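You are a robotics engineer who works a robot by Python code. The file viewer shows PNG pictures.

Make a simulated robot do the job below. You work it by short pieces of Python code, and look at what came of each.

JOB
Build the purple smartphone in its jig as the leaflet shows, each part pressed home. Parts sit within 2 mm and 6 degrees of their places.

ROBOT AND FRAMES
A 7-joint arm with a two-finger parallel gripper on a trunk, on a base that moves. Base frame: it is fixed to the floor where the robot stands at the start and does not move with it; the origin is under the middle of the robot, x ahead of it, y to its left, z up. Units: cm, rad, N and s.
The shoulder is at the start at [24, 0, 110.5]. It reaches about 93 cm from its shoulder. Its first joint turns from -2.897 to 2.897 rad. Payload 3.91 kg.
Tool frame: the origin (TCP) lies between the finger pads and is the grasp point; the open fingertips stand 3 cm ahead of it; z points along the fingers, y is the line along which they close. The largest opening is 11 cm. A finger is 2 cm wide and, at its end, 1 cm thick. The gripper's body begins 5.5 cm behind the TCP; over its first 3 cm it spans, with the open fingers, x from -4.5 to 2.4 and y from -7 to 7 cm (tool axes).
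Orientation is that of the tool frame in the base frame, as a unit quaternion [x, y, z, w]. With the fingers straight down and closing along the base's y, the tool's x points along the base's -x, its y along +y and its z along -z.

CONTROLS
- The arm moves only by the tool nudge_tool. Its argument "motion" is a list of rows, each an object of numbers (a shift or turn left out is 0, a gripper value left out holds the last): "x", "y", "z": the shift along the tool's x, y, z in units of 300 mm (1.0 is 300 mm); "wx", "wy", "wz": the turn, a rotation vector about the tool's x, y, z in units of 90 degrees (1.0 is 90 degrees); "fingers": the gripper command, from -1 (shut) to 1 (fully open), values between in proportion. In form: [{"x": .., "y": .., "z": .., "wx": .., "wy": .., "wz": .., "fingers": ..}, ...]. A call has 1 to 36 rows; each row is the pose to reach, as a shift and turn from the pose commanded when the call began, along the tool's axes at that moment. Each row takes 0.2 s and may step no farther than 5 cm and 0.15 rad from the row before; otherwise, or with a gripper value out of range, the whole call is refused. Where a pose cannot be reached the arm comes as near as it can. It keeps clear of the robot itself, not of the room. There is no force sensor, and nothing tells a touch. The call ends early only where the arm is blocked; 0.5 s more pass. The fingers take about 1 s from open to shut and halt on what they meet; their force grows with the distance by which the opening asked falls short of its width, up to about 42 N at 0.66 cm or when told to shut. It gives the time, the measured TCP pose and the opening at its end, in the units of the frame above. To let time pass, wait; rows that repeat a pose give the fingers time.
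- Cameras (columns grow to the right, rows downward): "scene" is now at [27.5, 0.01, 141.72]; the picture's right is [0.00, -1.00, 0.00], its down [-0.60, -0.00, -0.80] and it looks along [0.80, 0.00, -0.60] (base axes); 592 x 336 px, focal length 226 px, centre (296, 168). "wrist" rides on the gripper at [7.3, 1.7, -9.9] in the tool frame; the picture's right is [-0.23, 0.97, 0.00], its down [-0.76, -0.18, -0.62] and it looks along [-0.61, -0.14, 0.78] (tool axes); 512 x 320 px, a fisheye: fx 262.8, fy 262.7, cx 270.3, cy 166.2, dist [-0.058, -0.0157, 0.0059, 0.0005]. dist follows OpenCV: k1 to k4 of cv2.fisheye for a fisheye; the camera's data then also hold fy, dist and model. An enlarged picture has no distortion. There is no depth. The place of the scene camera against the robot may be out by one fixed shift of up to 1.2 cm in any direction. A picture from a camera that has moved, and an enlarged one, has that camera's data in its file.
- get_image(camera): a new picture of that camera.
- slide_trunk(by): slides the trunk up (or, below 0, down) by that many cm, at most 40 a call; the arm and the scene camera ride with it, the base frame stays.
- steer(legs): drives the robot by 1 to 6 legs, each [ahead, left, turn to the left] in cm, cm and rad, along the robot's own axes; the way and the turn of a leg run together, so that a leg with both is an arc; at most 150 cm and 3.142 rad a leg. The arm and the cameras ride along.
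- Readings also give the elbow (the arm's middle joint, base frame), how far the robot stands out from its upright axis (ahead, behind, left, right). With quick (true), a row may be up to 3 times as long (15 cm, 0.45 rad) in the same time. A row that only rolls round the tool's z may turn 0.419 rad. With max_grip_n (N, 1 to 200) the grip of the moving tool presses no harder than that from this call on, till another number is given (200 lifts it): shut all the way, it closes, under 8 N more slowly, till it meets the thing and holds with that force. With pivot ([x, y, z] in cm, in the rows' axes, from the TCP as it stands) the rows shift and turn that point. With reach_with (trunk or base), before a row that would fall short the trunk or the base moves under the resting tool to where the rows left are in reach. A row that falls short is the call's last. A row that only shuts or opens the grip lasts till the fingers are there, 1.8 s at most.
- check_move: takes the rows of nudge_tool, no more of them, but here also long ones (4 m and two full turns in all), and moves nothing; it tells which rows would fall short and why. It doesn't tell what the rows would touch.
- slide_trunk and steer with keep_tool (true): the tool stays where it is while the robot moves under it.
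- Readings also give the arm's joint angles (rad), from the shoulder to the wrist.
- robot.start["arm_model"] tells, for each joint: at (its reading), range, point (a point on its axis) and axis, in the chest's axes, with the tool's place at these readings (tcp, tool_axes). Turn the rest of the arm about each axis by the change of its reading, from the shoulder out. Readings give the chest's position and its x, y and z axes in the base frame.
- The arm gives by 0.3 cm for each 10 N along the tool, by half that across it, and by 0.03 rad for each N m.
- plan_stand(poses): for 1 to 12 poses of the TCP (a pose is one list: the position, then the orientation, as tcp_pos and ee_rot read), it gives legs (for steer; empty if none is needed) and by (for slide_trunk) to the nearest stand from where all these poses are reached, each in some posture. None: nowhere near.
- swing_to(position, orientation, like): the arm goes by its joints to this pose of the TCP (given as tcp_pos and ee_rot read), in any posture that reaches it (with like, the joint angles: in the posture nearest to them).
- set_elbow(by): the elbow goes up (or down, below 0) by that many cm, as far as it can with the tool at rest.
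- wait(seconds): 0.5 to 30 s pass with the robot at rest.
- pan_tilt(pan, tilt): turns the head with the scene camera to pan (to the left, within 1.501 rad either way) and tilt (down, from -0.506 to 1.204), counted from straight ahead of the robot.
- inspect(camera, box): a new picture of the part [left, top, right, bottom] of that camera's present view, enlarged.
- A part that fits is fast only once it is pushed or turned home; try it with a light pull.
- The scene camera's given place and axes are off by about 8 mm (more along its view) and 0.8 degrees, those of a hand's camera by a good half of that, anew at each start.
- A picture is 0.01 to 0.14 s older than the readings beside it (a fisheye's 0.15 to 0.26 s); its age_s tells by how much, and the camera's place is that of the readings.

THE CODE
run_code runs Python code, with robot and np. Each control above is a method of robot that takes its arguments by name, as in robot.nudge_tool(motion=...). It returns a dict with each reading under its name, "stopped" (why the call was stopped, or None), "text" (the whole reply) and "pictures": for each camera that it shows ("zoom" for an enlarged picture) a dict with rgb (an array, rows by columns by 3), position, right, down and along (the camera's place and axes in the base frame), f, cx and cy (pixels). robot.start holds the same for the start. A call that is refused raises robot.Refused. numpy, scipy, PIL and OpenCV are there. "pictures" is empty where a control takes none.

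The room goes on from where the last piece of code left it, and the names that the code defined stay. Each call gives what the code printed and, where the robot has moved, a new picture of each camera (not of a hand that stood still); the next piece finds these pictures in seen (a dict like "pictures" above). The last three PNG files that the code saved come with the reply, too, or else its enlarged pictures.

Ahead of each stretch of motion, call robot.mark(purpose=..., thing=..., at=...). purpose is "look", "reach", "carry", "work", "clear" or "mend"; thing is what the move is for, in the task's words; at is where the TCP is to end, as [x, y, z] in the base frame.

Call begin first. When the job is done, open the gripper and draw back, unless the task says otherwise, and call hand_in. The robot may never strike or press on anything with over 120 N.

Request:
begin()

```text
The code runs in /workdir/runs/start0.
t: 0.0
tcp_pos: [47.42, 19.54, 113.88]
ee_rot: [0.0, 1.0, 0.0, 0.0]
width: 10.99
joint angles: [-1.772, 1.702, 0.89, 2.206, 1.018, 2.011, 2.534]
elbow: [19.58, 35.14, 117.68]
trunk travel left (down, up): [-62.0, 6.3]
robot x, y, heading: [0.14, -0.22, 0.0]
stands out: [52.6, 34.0, 42.5, 34.0]
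chest position: [13.86, 0.05, 110.43]
chest axes: [[1.0, 0.0, 0.0], [0.0, 1.0, 0.0], [0.0, 0.0, 1.0]]
head pan, tilt: [0.0, 0.642]
at 0 s; pictures: scene, wrist
```

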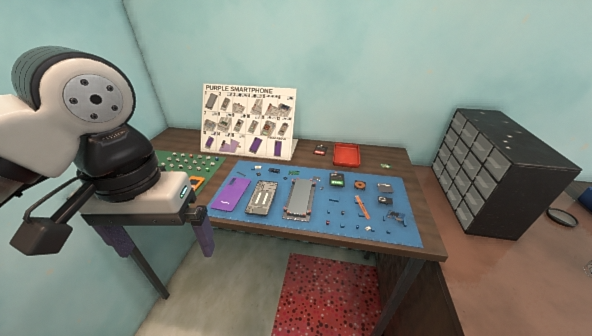

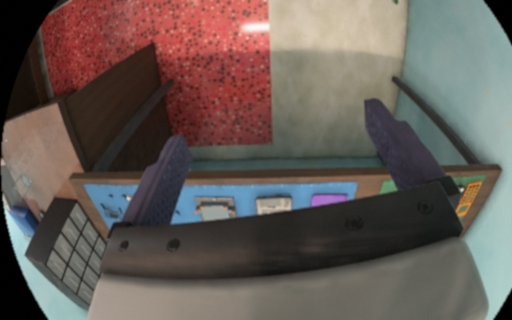

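```python
import numpy as np
from PIL import Image
print(robot.start.keys())
print(robot.start['arm_model'])
for k,v in robot.start['pictures'].items():
    print(k,{a:b for a,b in v.items() if a!='rgb'})
r=robot.inspect(camera='scene',box=[198,80,302,164])
p=r['pictures']['zoom']; print(p['rgb'].shape,{a:b for a,b in p.items() if a!='rgb'})
Image.fromarray(p['rgb']).save('leaf.png')
r=robot.inspect(camera='scene',box=[200,150,430,250])
p=r['pictures']['zoom']; print(p['rgb'].shape)
Image.fromarray(p['rgb']).save('mat.png')
```

```text
dict_keys(['stopped', 'text', 't', 'tcp_pos', 'ee_rot', 'width', 'joint angles', 'elbow', 'trunk travel left (down, up)', 'robot x, y, heading', 'stands out', 'chest position', 'chest axes', 'head pan, tilt', 'pictures', 'arm_model'])
{'at': [-1.77133, 1.70135, 0.88942, 2.20592, 1.01805, 2.00992, 2.53439], 'range': [[-2.86234, 2.86234], [-1.15192, 2.16421], [-2.56563, 2.56563], [0.03491, 2.56563], [-2.86234, 2.86234], [-2.00713, 2.00713], [-3.00197, 3.00197]], 'point': [[10.0, 0.0, 10.0], [10.0, 0.0, 0.0], [7.87, 10.49, 1.41], [5.63, 35.24, 6.89], [15.26, 32.21, 13.47], [33.45, 19.56, 23.88], [33.45, 19.56, 16.88]], 'axis': [[0.0, 0.0, -1.0], [0.98, 0.1992, 0.0], [-0.1975, 0.9716, 0.1301], [0.5971, 0.2245, -0.7701], [0.743, -0.5165, 0.4255], [0.5707, 0.8211, 0.0001], [0.0004, -0.0001, -1.0]], 'slides': [False, False, False, False, False, False, False], 'tcp': [33.46, 19.56, 3.38], 'tool_axes': [[-1.0, 0.0002, -0.0004], [0.0002, 1.0, -0.0001], [0.0004, -0.0001, -1.0]]}
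scene {'position': array([2.7500e+01, 1.0000e-02, 1.4172e+02]), 'right': array([ 4.e-04, -1.e+00,  0.e+00]), 'down': array([-5.993e-01, -3.000e-04, -8.006e-01]), 'along': array([ 8.006e-01,  4.000e-04, -5.993e-01]), 'f': 226.3, 'cx': 296.0, 'cy': 168.0, 'age_s': 0.03}
wrist {'position': array([ 40.18,  21.16, 123.74]), 'right': array([0.2286, 0.9735, 0.0014]), 'down': array([ 0.7612, -0.1796,  0.6232]), 'along': array([ 0.607 , -0.1414, -0.7821]), 'f': 262.8, 'cx': 270.3, 'cy': 166.2, 'fy': 262.7, 'dist': array([-0.058 , -0.0157,  0.0059,  0.0005]), 'model': 'fisheye', 'age_s': 0.183}
(336, 592, 3) {'position': array([2.7500e+01, 1.0000e-02, 1.4172e+02]), 'right': array([ 4.e-04, -1.e+00,  0.e+00]), 'down': array([-5.993e-01, -3.000e-04, -8.006e-01]), 'along': array([ 8.006e-01,  4.000e-04, -5.993e-01]), 'f': 905.2, 'cx': 480.0, 'cy': 352.0, 'age_s': 0.03}
(336, 592, 3)
at 0 s; pictures: leaf.png, mat.png
```

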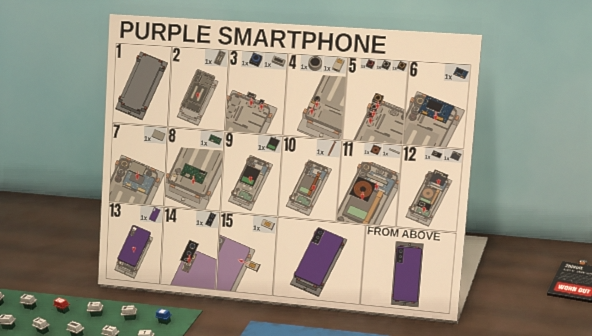

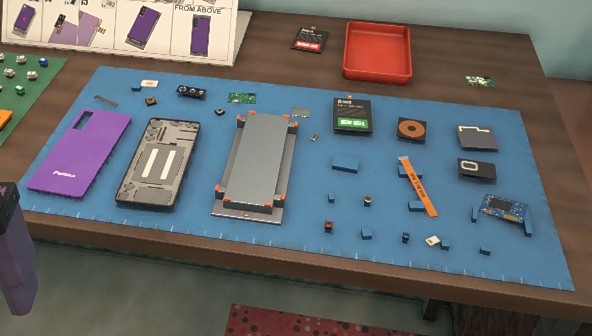

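```python
def zoom(cam,box,name=None,scale=1):
    r=robot.inspect(camera=cam,box=[float(b) for b in box])
    p=r['pictures']['zoom']
    if name:
        im=Image.fromarray(p['rgb'])
        if scale!=1: im=im.resize((int(im.width*scale),int(im.height*scale)),Image.LANCZOS)
        im.save(name)
    return p
a=zoom('scene',[200,82,298,138],'l1.png',2.5)
print({k:v for k,v in a.items() if k!='rgb'})
a=zoom('scene',[200,112,298,168],'l2.png',2.5)
a=zoom('scene',[200,82,250,110],'l3.png',2.5)
print({k:v for k,v in a.items() if k!='rgb'})
```

```text
{'position': array([2.7500e+01, 1.0000e-02, 1.4172e+02]), 'right': array([ 4.e-04, -1.e+00,  0.e+00]), 'down': array([-5.993e-01, -3.000e-04, -8.006e-01]), 'along': array([ 8.006e-01,  4.000e-04, -5.993e-01]), 'f': 1357.8, 'cx': 578.0, 'cy': 516.0, 'age_s': 0.03}
{'position': array([2.7500e+01, 1.0000e-02, 1.4172e+02]), 'right': array([ 4.e-04, -1.e+00,  0.e+00]), 'down': array([-5.993e-01, -3.000e-04, -8.006e-01]), 'along': array([ 8.006e-01,  4.000e-04, -5.993e-01]), 'f': 2679.3, 'cx': 1136.6, 'cy': 1020.5, 'age_s': 0.03}
at 0 s; pictures: l1.png, l2.png, l3.png
```

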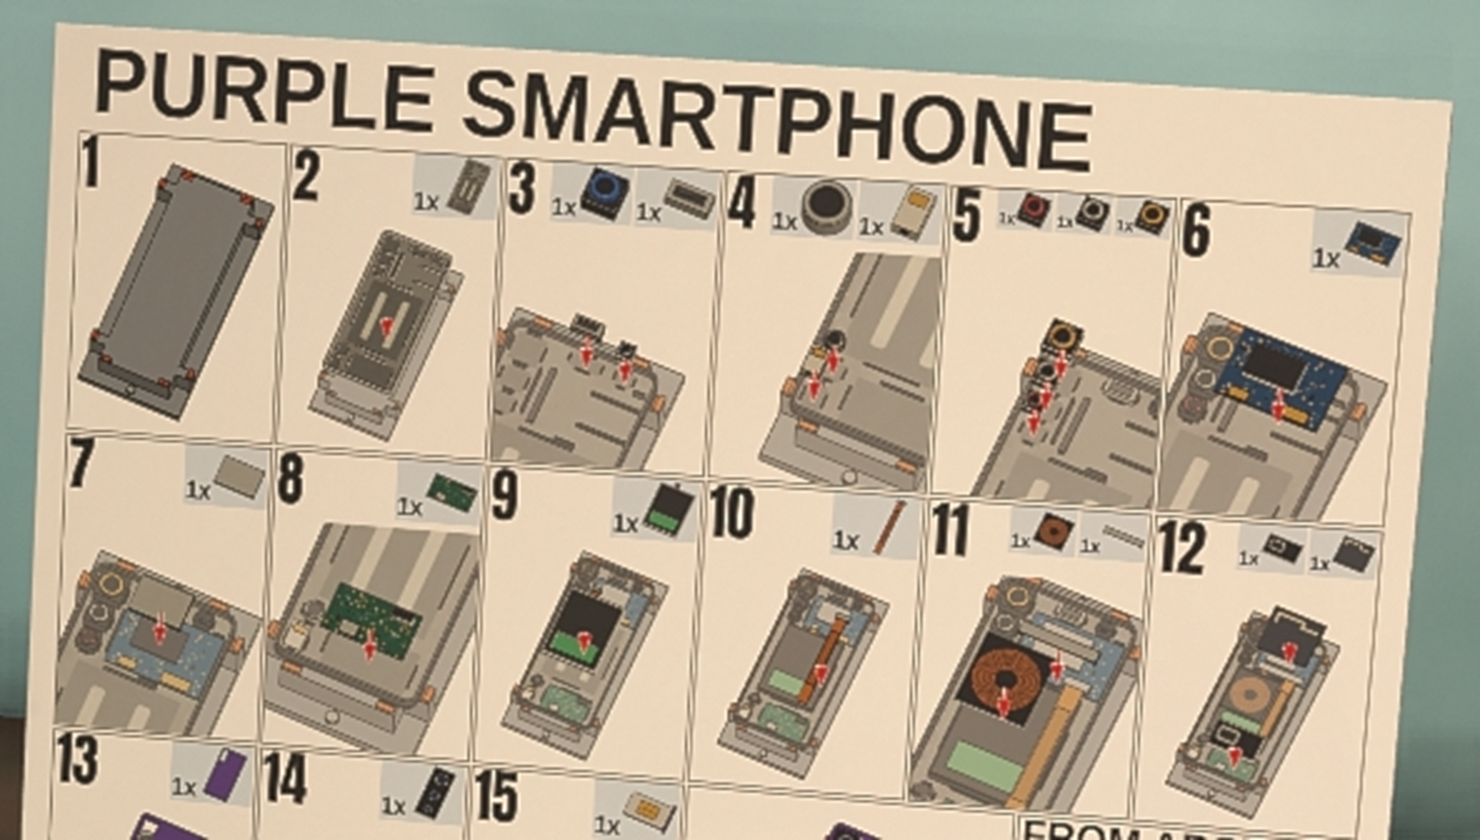

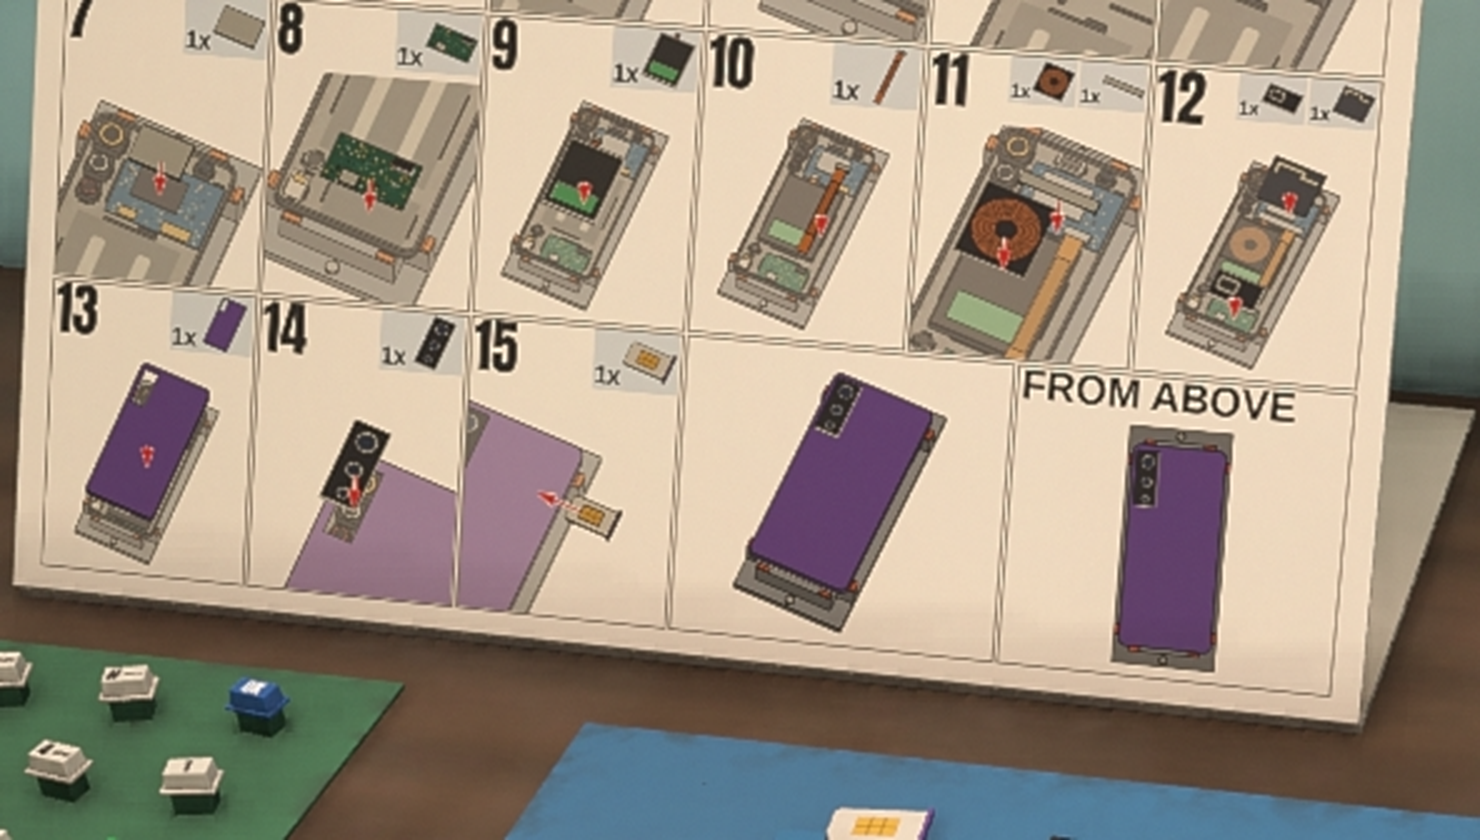

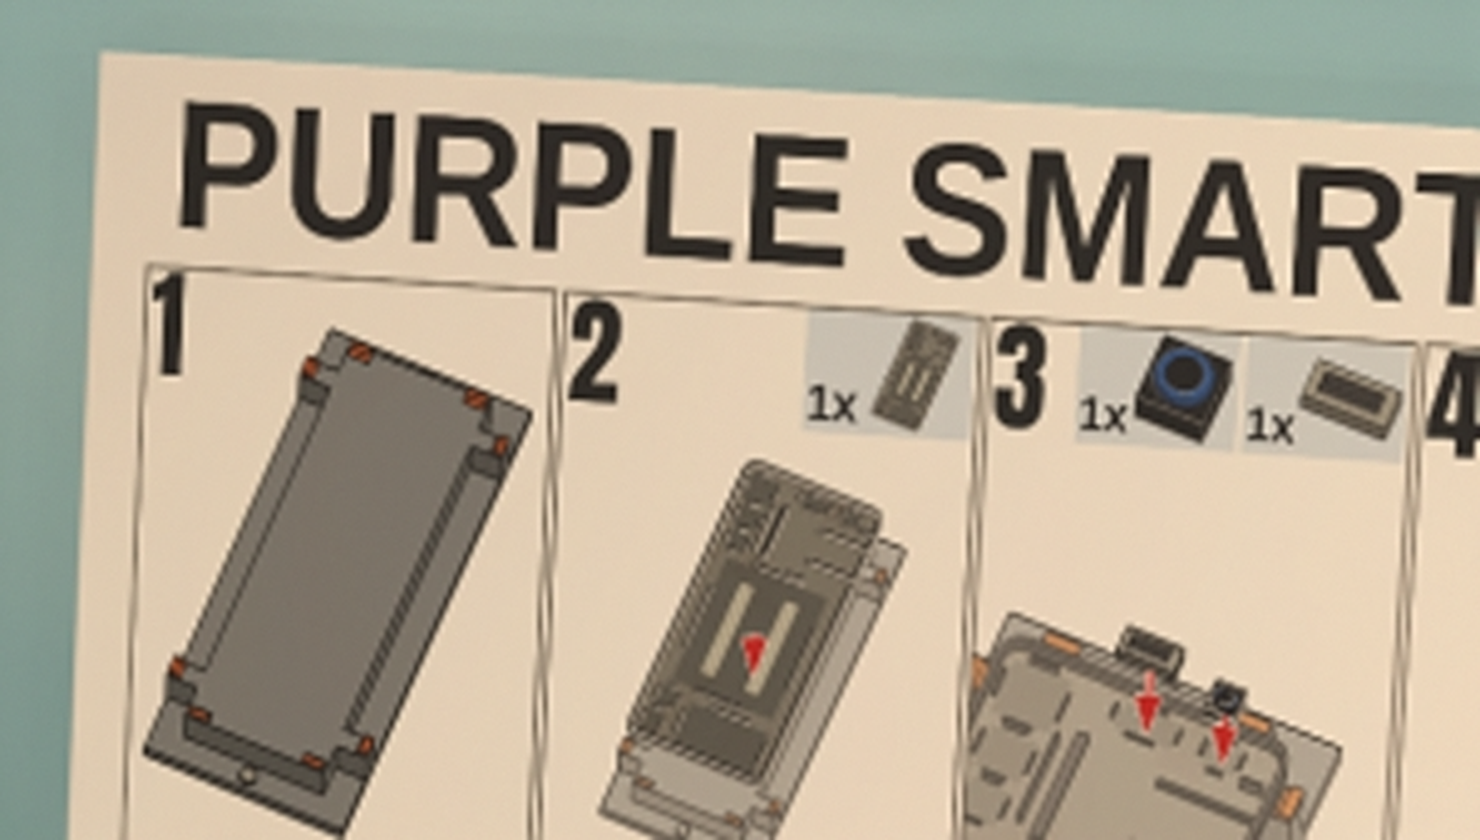

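```python
a=zoom('scene',[205,158,303,214],'m1.png',2.5)
a=zoom('scene',[275,165,373,221],'m2.png',2.5)
a=zoom('scene',[320,185,418,241],'m3.png',2.5)
```

```text
at 0 s; pictures: m1.png, m2.png, m3.png
```

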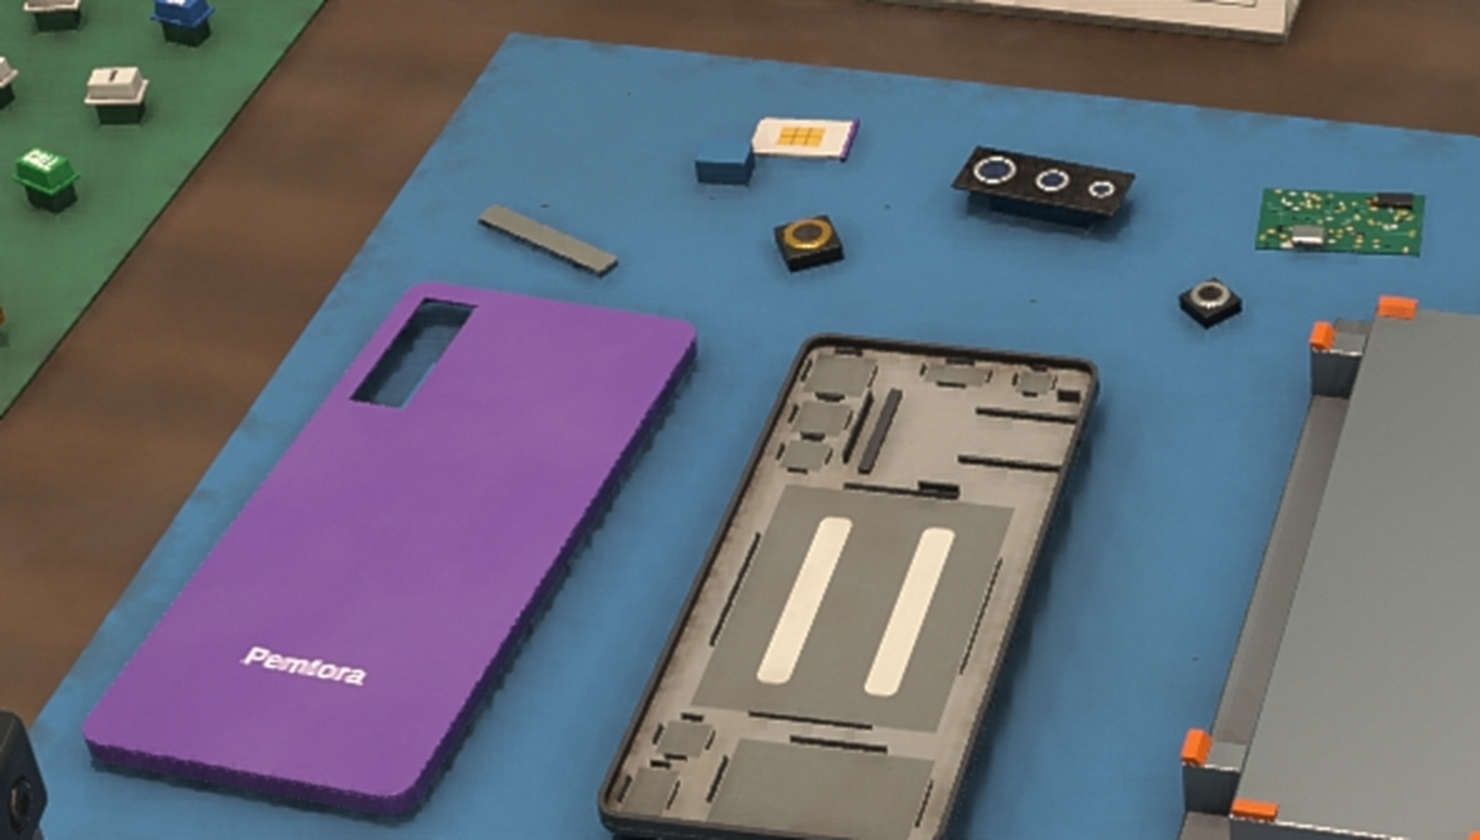

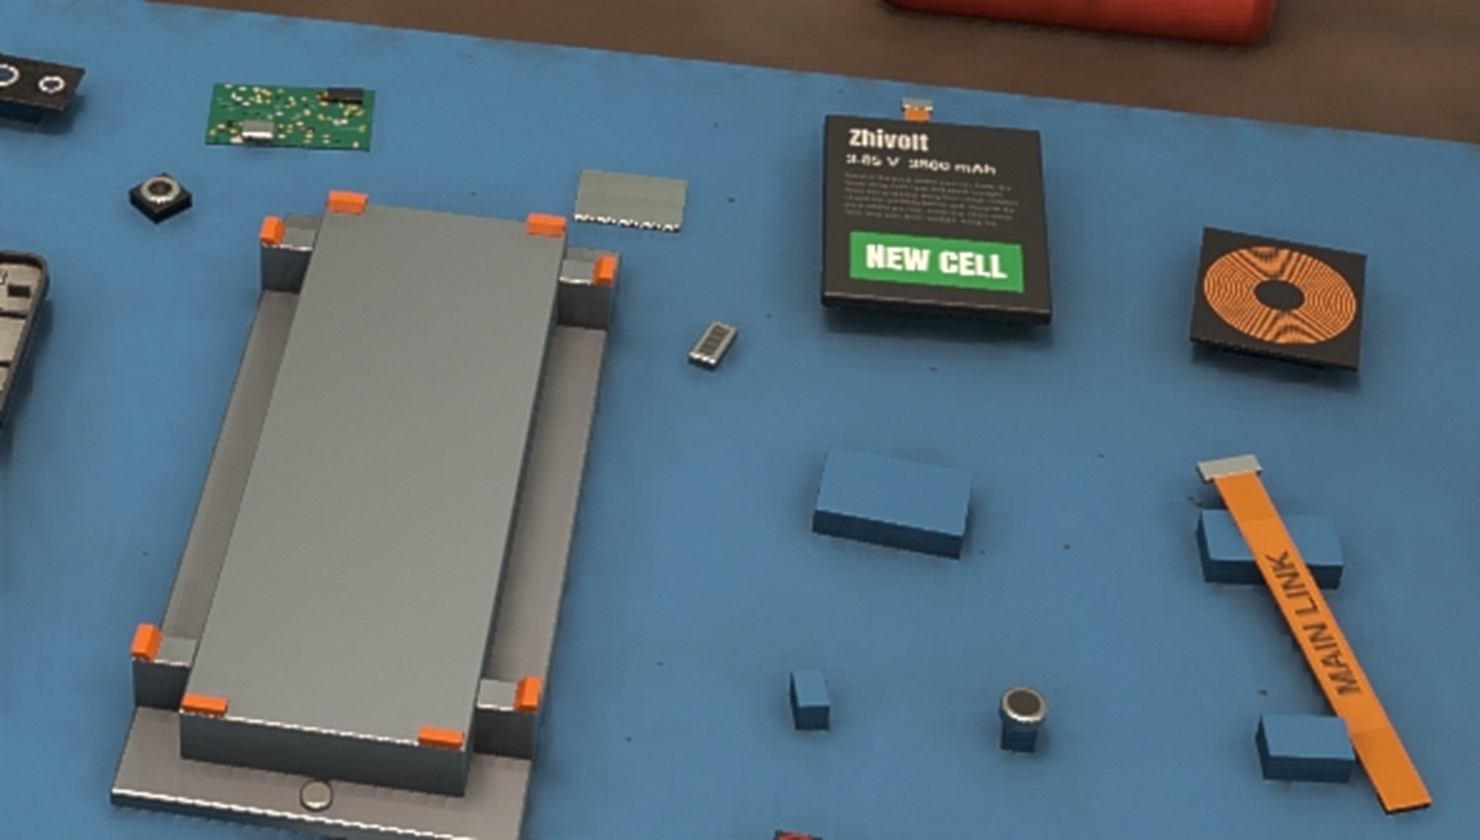

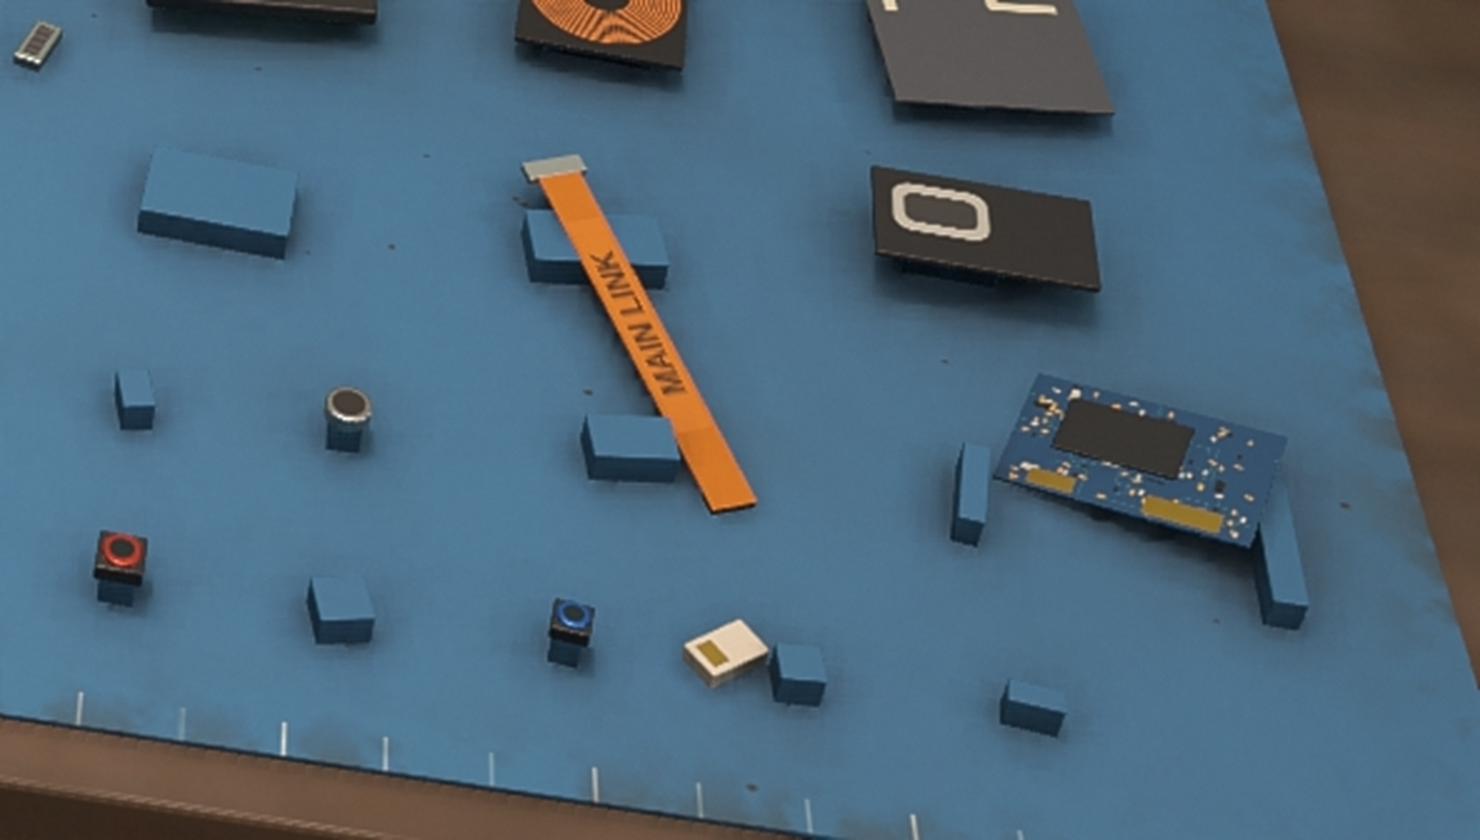

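```python
import cv2, pickle, os
from scipy.spatial.transform import Rotation as Rot
np.set_printoptions(precision=3,suppress=True,linewidth=160)
w=zoom('wrist',[170,170,370,240],'w1.png',2.5)
print({k:v for k,v in w.items() if k!='rgb'}, w['rgb'].shape)
w2=zoom('wrist',[100,80,460,260],'w2.png',2.5)
print({k:v for k,v in w2.items() if k!='rgb'}, w2['rgb'].shape)
s=zoom('scene',[240,186,338,242],'s1.png',2.5)
print({k:v for k,v in s.items() if k!='rgb'})
```

```text
{'position': array([ 40.18,  21.16, 123.74]), 'right': array([0.229, 0.974, 0.001]), 'down': array([ 0.761, -0.18 ,  0.623]), 'along': array([ 0.607, -0.141, -0.782]), 'f': 611.8, 'cx': 256.7, 'cy': 156.7, 'age_s': 0.183} (512, 512, 3)
{'position': array([ 40.18,  21.16, 123.74]), 'right': array([0.229, 0.974, 0.001]), 'down': array([ 0.761, -0.18 ,  0.623]), 'along': array([ 0.607, -0.141, -0.782]), 'f': 275.4, 'cx': 233.5, 'cy': 249.4, 'age_s': 0.183} (512, 512, 3)
{'position': array([ 27.5 ,   0.01, 141.72]), 'right': array([ 0., -1.,  0.]), 'down': array([-0.599, -0.   , -0.801]), 'along': array([ 0.801,  0.   , -0.599]), 'f': 1357.8, 'cx': 338.0, 'cy': -108.0, 'age_s': 0.03}
at 0 s; pictures: w1.png, w2.png, s1.png
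```

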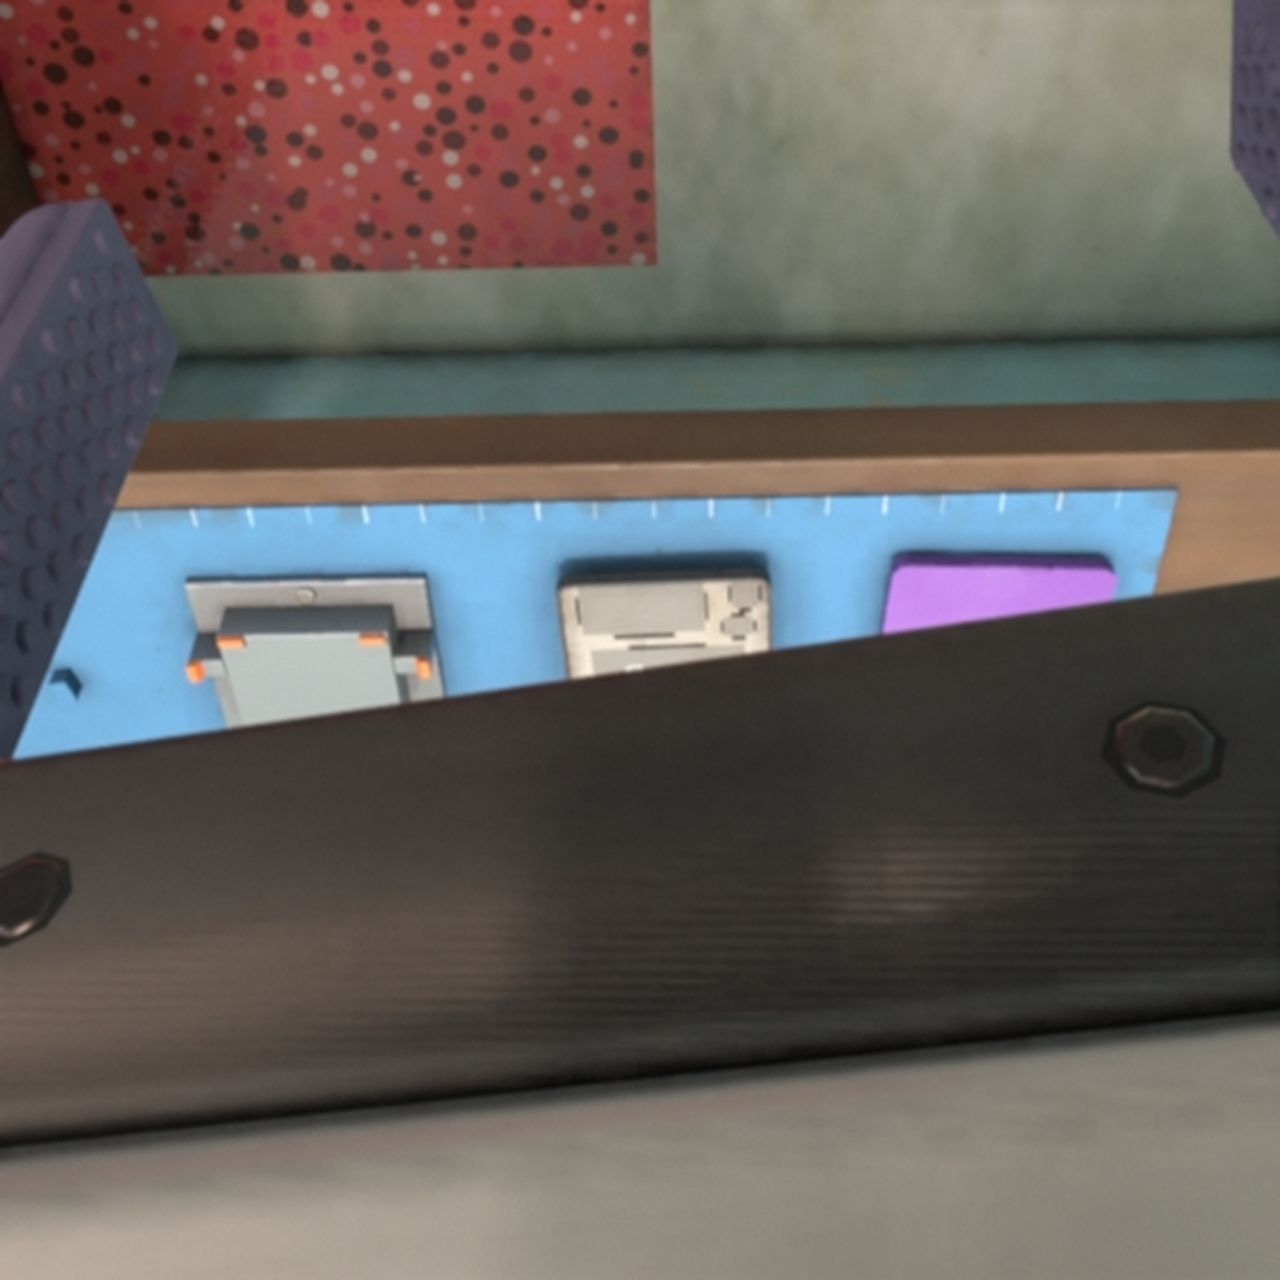

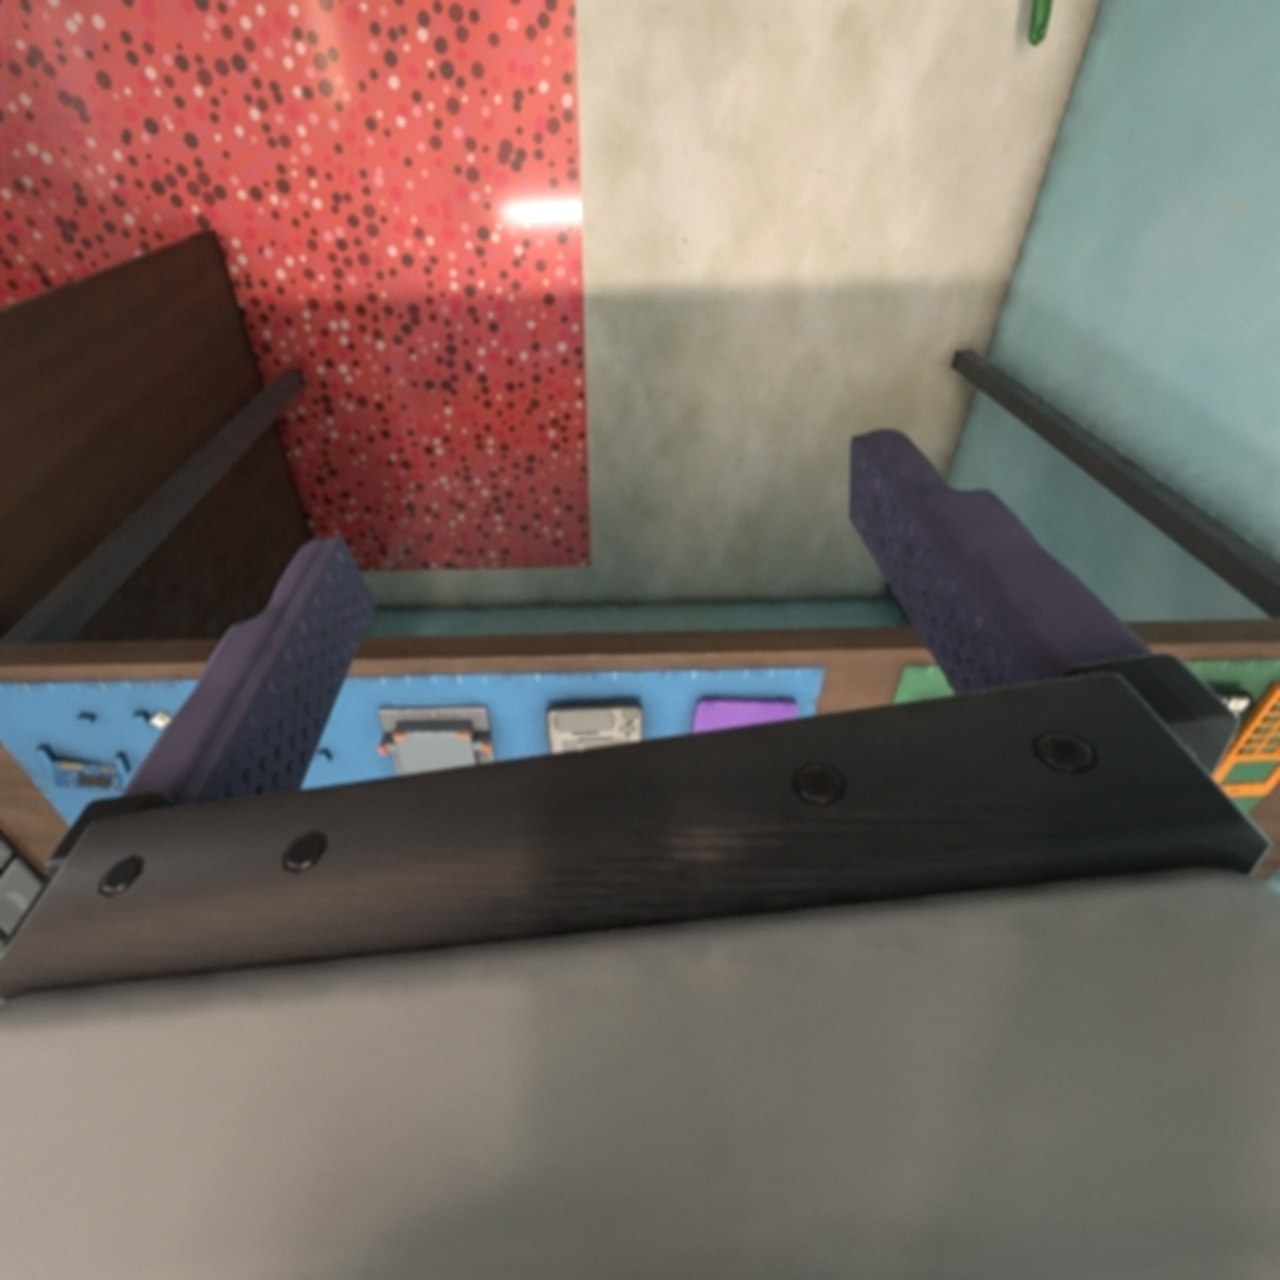

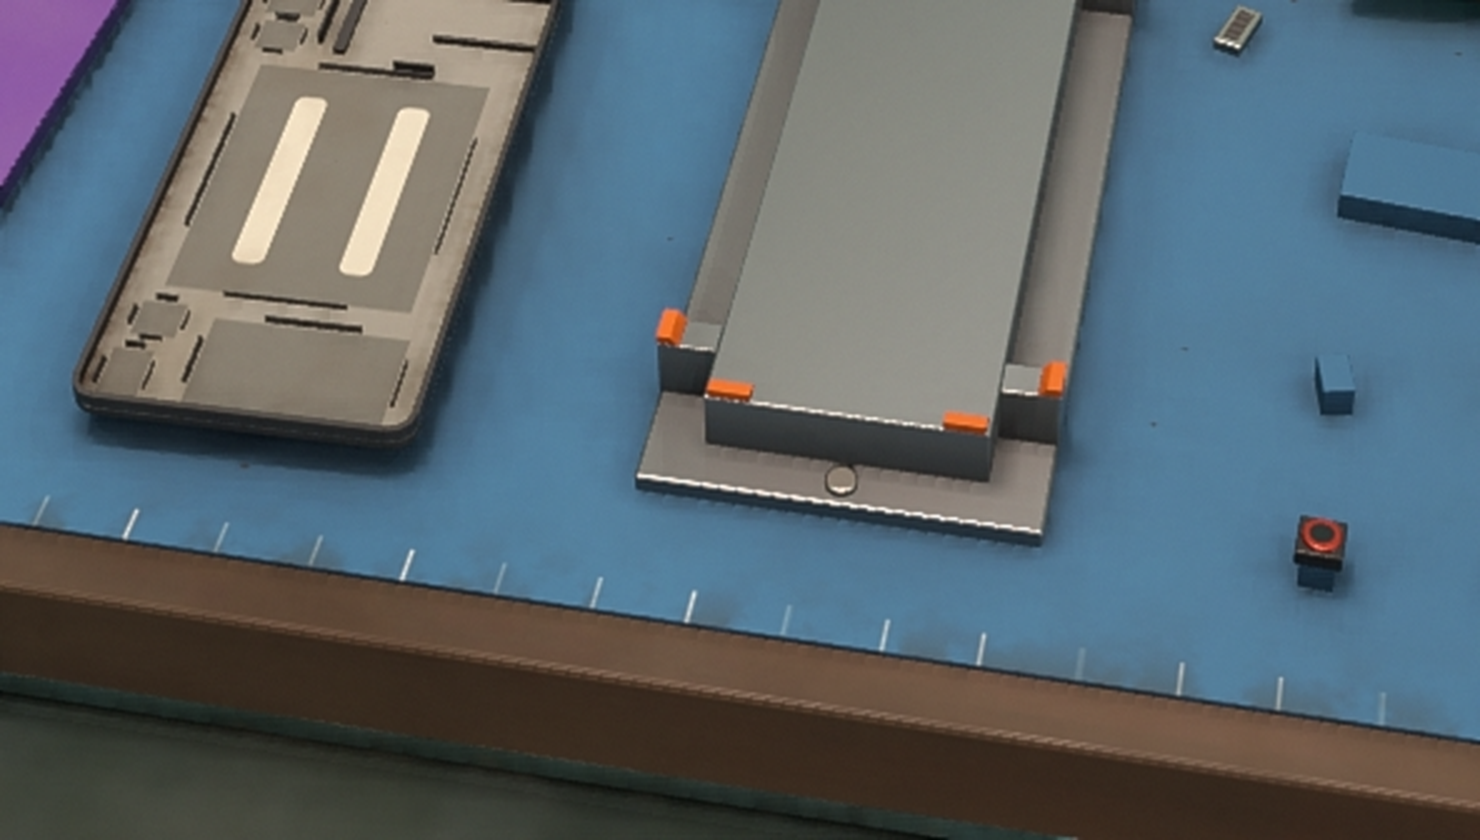

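```python
def ray(p,u,v):
    if p.get('model')=='fisheye':
        K=np.array([[p['f'],0,p['cx']],[0,p['fy'],p['cy']],[0,0,1]])
        x,y=cv2.fisheye.undistortPoints(np.array([[[u,v]]],float),K,np.array(p['dist'],float))[0,0]
    else:
        x,y=(u-p['cx'])/p['f'],(v-p['cy'])/p['f']
    d=p['along']+x*p['right']+y*p['down']
    return np.array(p['position'],float),d/np.linalg.norm(d)
def tri(rays):
    A=np.zeros((3,3));b=np.zeros(3)
    for o,d in rays:
        M=np.eye(3)-np.outer(d,d);A+=M;b+=M@o
    X=np.linalg.solve(A,b)
    return X,[float(np.linalg.norm(np.cross(X-o,d))) for o,d in rays]
def onz(p,u,v,z):
    o,d=ray(p,u,v);return o+d*(z-o[2])/d[2]
for a_,b_ in [((307,596),(841,479)),((427,577),(637,478)),((187,579),(1042,535)),((373,639),(730,388)),((231,641),(965,421))]:
    print(tri([ray(w,a_[0]/2.5,a_[1]/2.5),ray(s,b_[0]/2.5,b_[1]/2.5)]))
```

```text
(array([76.654,  0.135, 84.841]), [0.12324146916000252, 0.12324146916000255])
(array([76.932,  4.573, 84.586]), [0.14793671084748833, 0.14793671084747995])
(array([75.554, -4.197, 84.179]), [0.031066244744115276, 0.031066244744125365])
(array([77.712,  2.531, 86.518]), [0.10175937055250758, 0.1017593705525438])
(array([76.836, -2.527, 86.387]), [0.0568545185055886, 0.056854518505567324])
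at 0 s; pictures: none, as the robot has not moved
```

```python
from PIL import ImageDraw
def proj(p,X):
    X=np.asarray(X,float);D=X-p['position']
    x=D@p['right'];y=D@p['down'];z=D@p['along']
    if p.get('model')=='fisheye':
        r=np.hypot(x,y);th=np.arctan2(r,z);k=p['dist']
        td=th*(1+k[0]*th**2+k[1]*th**4+k[2]*th**6+k[3]*th**8)
        s_=td/np.maximum(r,1e-9)
        return np.stack([p['cx']+p['f']*x*s_,p['cy']+p['fy']*y*s_],-1)
    z=np.where(z>1e-3,z,1e-3)
    return np.stack([p['cx']+p['f']*x/z,p['cy']+p['f']*y/z],-1)
def ortho(ps,x0,x1,y0,y1,z,res,name=None,grid=5):
    # picture: up = +x, left = +y
    xs=np.arange(x1,x0,-res);ys=np.arange(y1,y0,-res)
    X,Y=np.meshgrid(xs,ys,indexing='ij');P=np.stack([X,Y,np.full_like(X,z)],-1)
    out=np.zeros(P.shape,np.float32);ws=np.zeros(P.shape[:2],np.float32)
    for p in ps:
        uv=proj(p,P).astype(np.float32);h,w_=p['rgb'].shape[:2]
        m=np.minimum(np.minimum(uv[...,0],w_-1-uv[...,0]),np.minimum(uv[...,1],h-1-uv[...,1])).clip(0,30)
        im=cv2.remap(p['rgb'],uv[...,0]-0.5,uv[...,1]-0.5,cv2.INTER_CUBIC).astype(np.float32)
        out+=im*m[...,None];ws+=m
    out=(out/np.maximum(ws,1e-6)[...,None]).clip(0,255).astype(np.uint8)
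    if name:
        im=Image.fromarray(out);d=ImageDraw.Draw(im)
        if grid:
            for gx in np.arange(np.ceil(x0/grid)*grid,x1,grid):
                r_=(x1-gx)/res;d.line([0,r_,12,r_],fill=(255,255,0));d.text((14,r_-5),'%g'%gx,fill=(255,255,0))
                for gy in np.arange(np.ceil(y0/grid)*grid,y1,grid):
                    c=(y1-gy)/res;d.line([c-3,r_,c+3,r_],fill=(255,255,0));d.line([c,r_-3,c,r_+3],fill=(255,255,0))
            for gy in np.arange(np.ceil(y0/grid)*grid,y1,grid):
                c=(y1-gy)/res;d.text((c-6,2),'%g'%gy,fill=(255,255,0))
        im.save(name)
    return out
S0=[zoom('scene',[u,v,u+98,v+56]) for u in (196,265,334) for v in (150,196)]
o=ortho(S0,66,106,-36,32,84.2,0.04,'map.png')
```

```text
at 0 s; pictures: map.png
```

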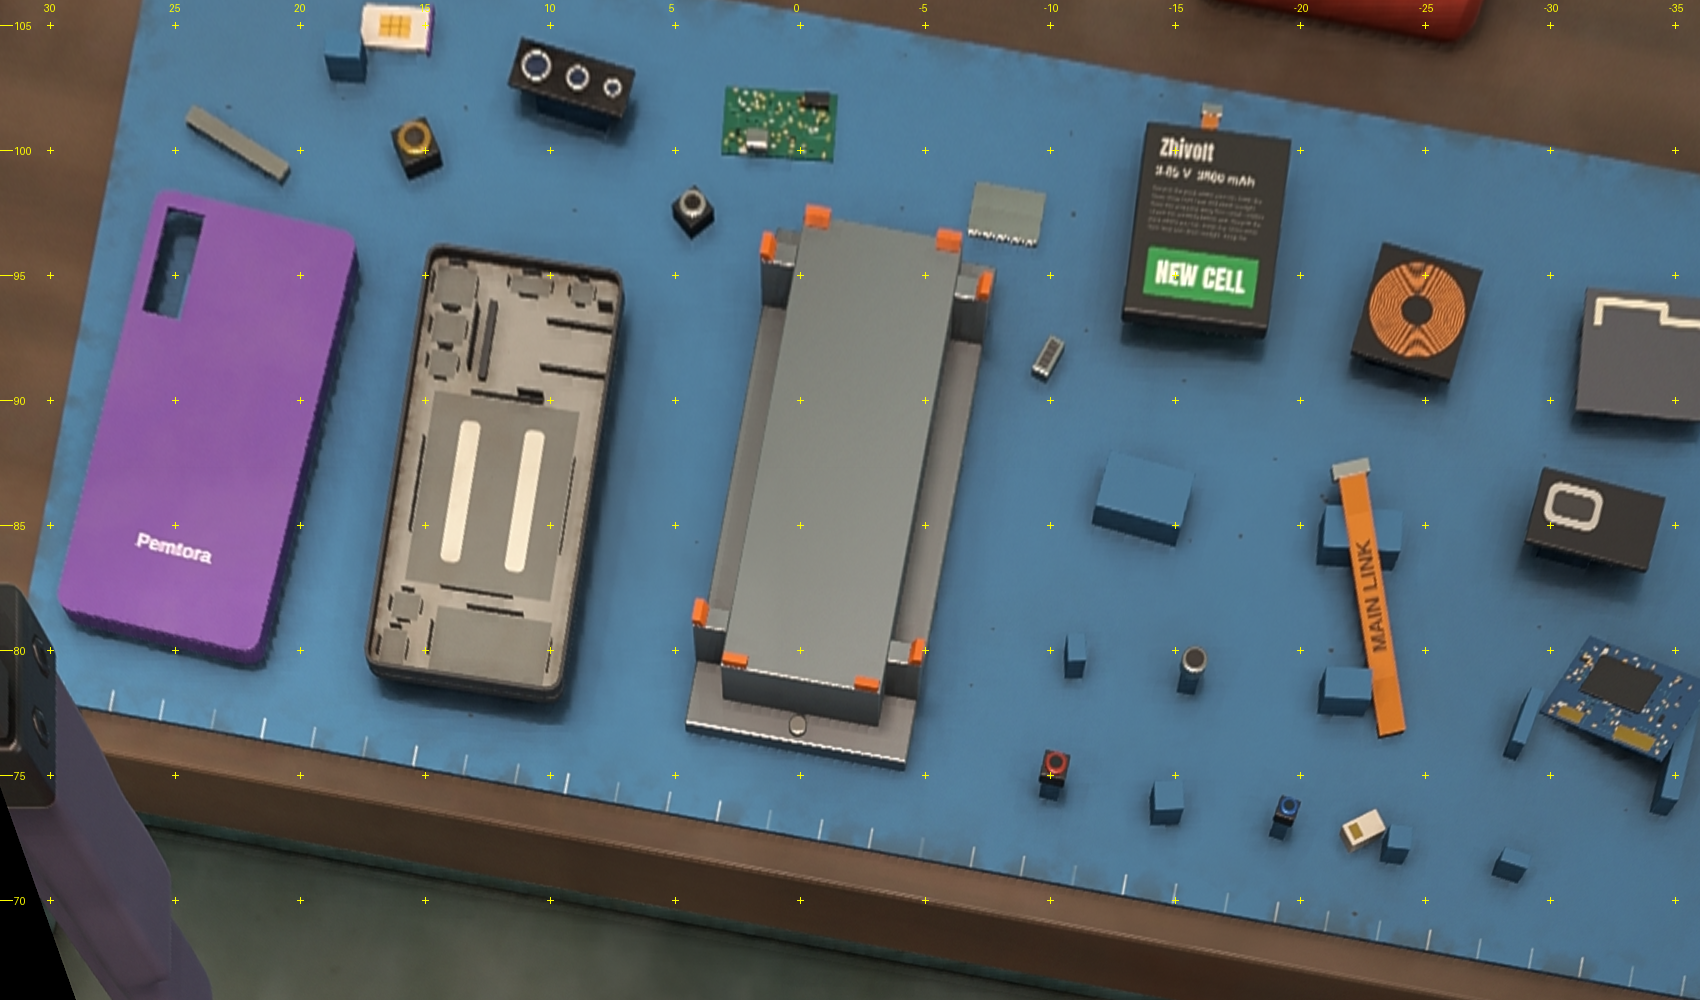

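```python
S0+= [zoom('scene',[u,v,u+98,v+56]) for (u,v) in ((370,170),(370,205),(300,135))]
print(robot.plan_stand(poses=[[105,16,88,0,1,0,0],[73,-19,88,0,1,0,0],[91,-34,88,0,1,0,0],[100,23,88,0,1,0,0],[86,-1,90,0,1,0,0]])['text'])
robot.mark(purpose='reach',thing='phone frame (stand within reach of the mat)',at=[67.4,19.5,113.9])
r=robot.steer(legs=[[20,0,0]])
print(r['text'])
```

```text
legs: [[30.0, 7.5, 0.0]]
by: 0.0
t: 1.9
tcp_pos: [67.42, 19.8, 113.81]
ee_rot: [-0.002, 1.0, 0.0, 0.0]
width: 10.99
joint angles: [-1.772, 1.702, 0.89, 2.206, 1.018, 2.011, 2.534]
elbow: [39.47, 35.21, 117.45]
trunk travel left (down, up): [-62.0, 6.3]
robot x, y, heading: [19.91, 0.03, 0.007]
stands out: [52.6, 34.0, 42.5, 34.0]
chest position: [34.15, -0.01, 110.48]
chest axes: [[1.0, 0.0053, -0.0004], [-0.0053, 1.0, 0.0], [0.0004, 0.0, 1.0]]
head pan, tilt: [0.0, 0.642]
at 2 s; pictures: scene, wrist, 019_zoom.png, 020_zoom.png, 021_zoom.png
```

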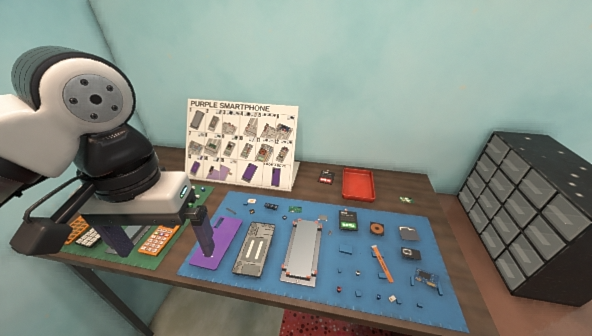

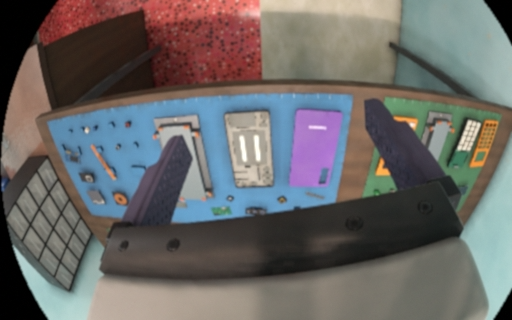

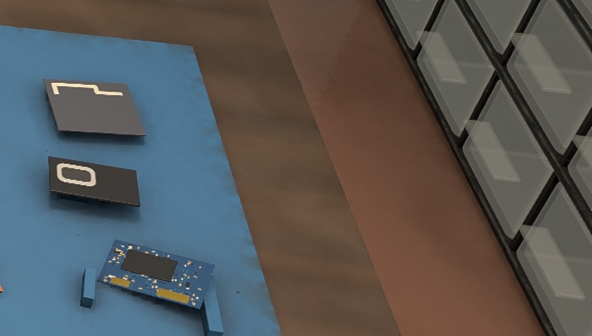

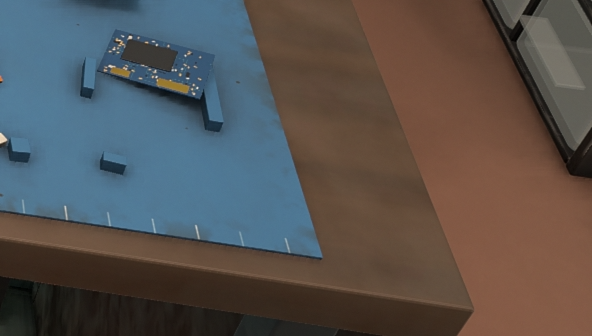

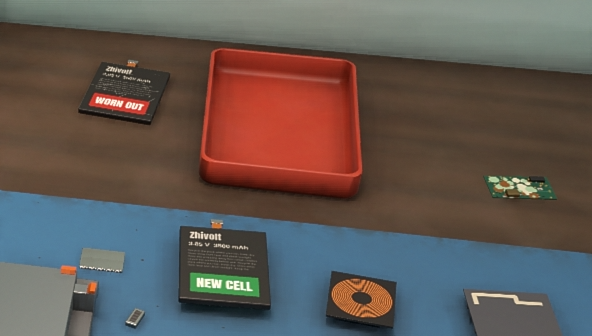

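```python
R1=r
L=[zoom('scene',[u,v,u+98,v+56]) for u in (178,210) for v in (94,118,142)]
# rectify the leaflet
sc=seen['scene'] if 'seen' in globals() else None
def pix2img(p,uv):
    return np.stack([(uv[...,0]-296)/226.3*p['f']+p['cx'],(uv[...,1]-168)/226.3*p['f']+p['cy']],-1)
def mosaic(ps,uv):
    out=np.zeros(uv.shape[:2]+(3,),np.float32);ws=np.zeros(uv.shape[:2],np.float32)
    for p in ps:
        q=pix2img(p,uv).astype(np.float32);h,w_=p['rgb'].shape[:2]
        m=np.minimum(np.minimum(q[...,0],w_-1-q[...,0]),np.minimum(q[...,1],h-1-q[...,1])).clip(0,10)
        out+=cv2.remap(p['rgb'],q[...,0]-.5,q[...,1]-.5,cv2.INTER_LANCZOS4).astype(np.float32)*m[...,None];ws+=m
    return (out/np.maximum(ws,1e-6)[...,None]).clip(0,255).astype(np.uint8)
def part(u0,v0,u1,v1,sc,name):
    U,V=np.meshgrid(np.arange(u0,u1,1/sc),np.arange(v0,v1,1/sc))
    Image.fromarray(mosaic(L,np.stack([U,V],-1))).save(name)
part(228,108,300,142,24,'l1.png')
part(186,132,258,166,24,'l2.png')
part(228,138,300,172,24,'l3.png')
```

```text
at 2 s; pictures: l1.png, l2.png, l3.png
```

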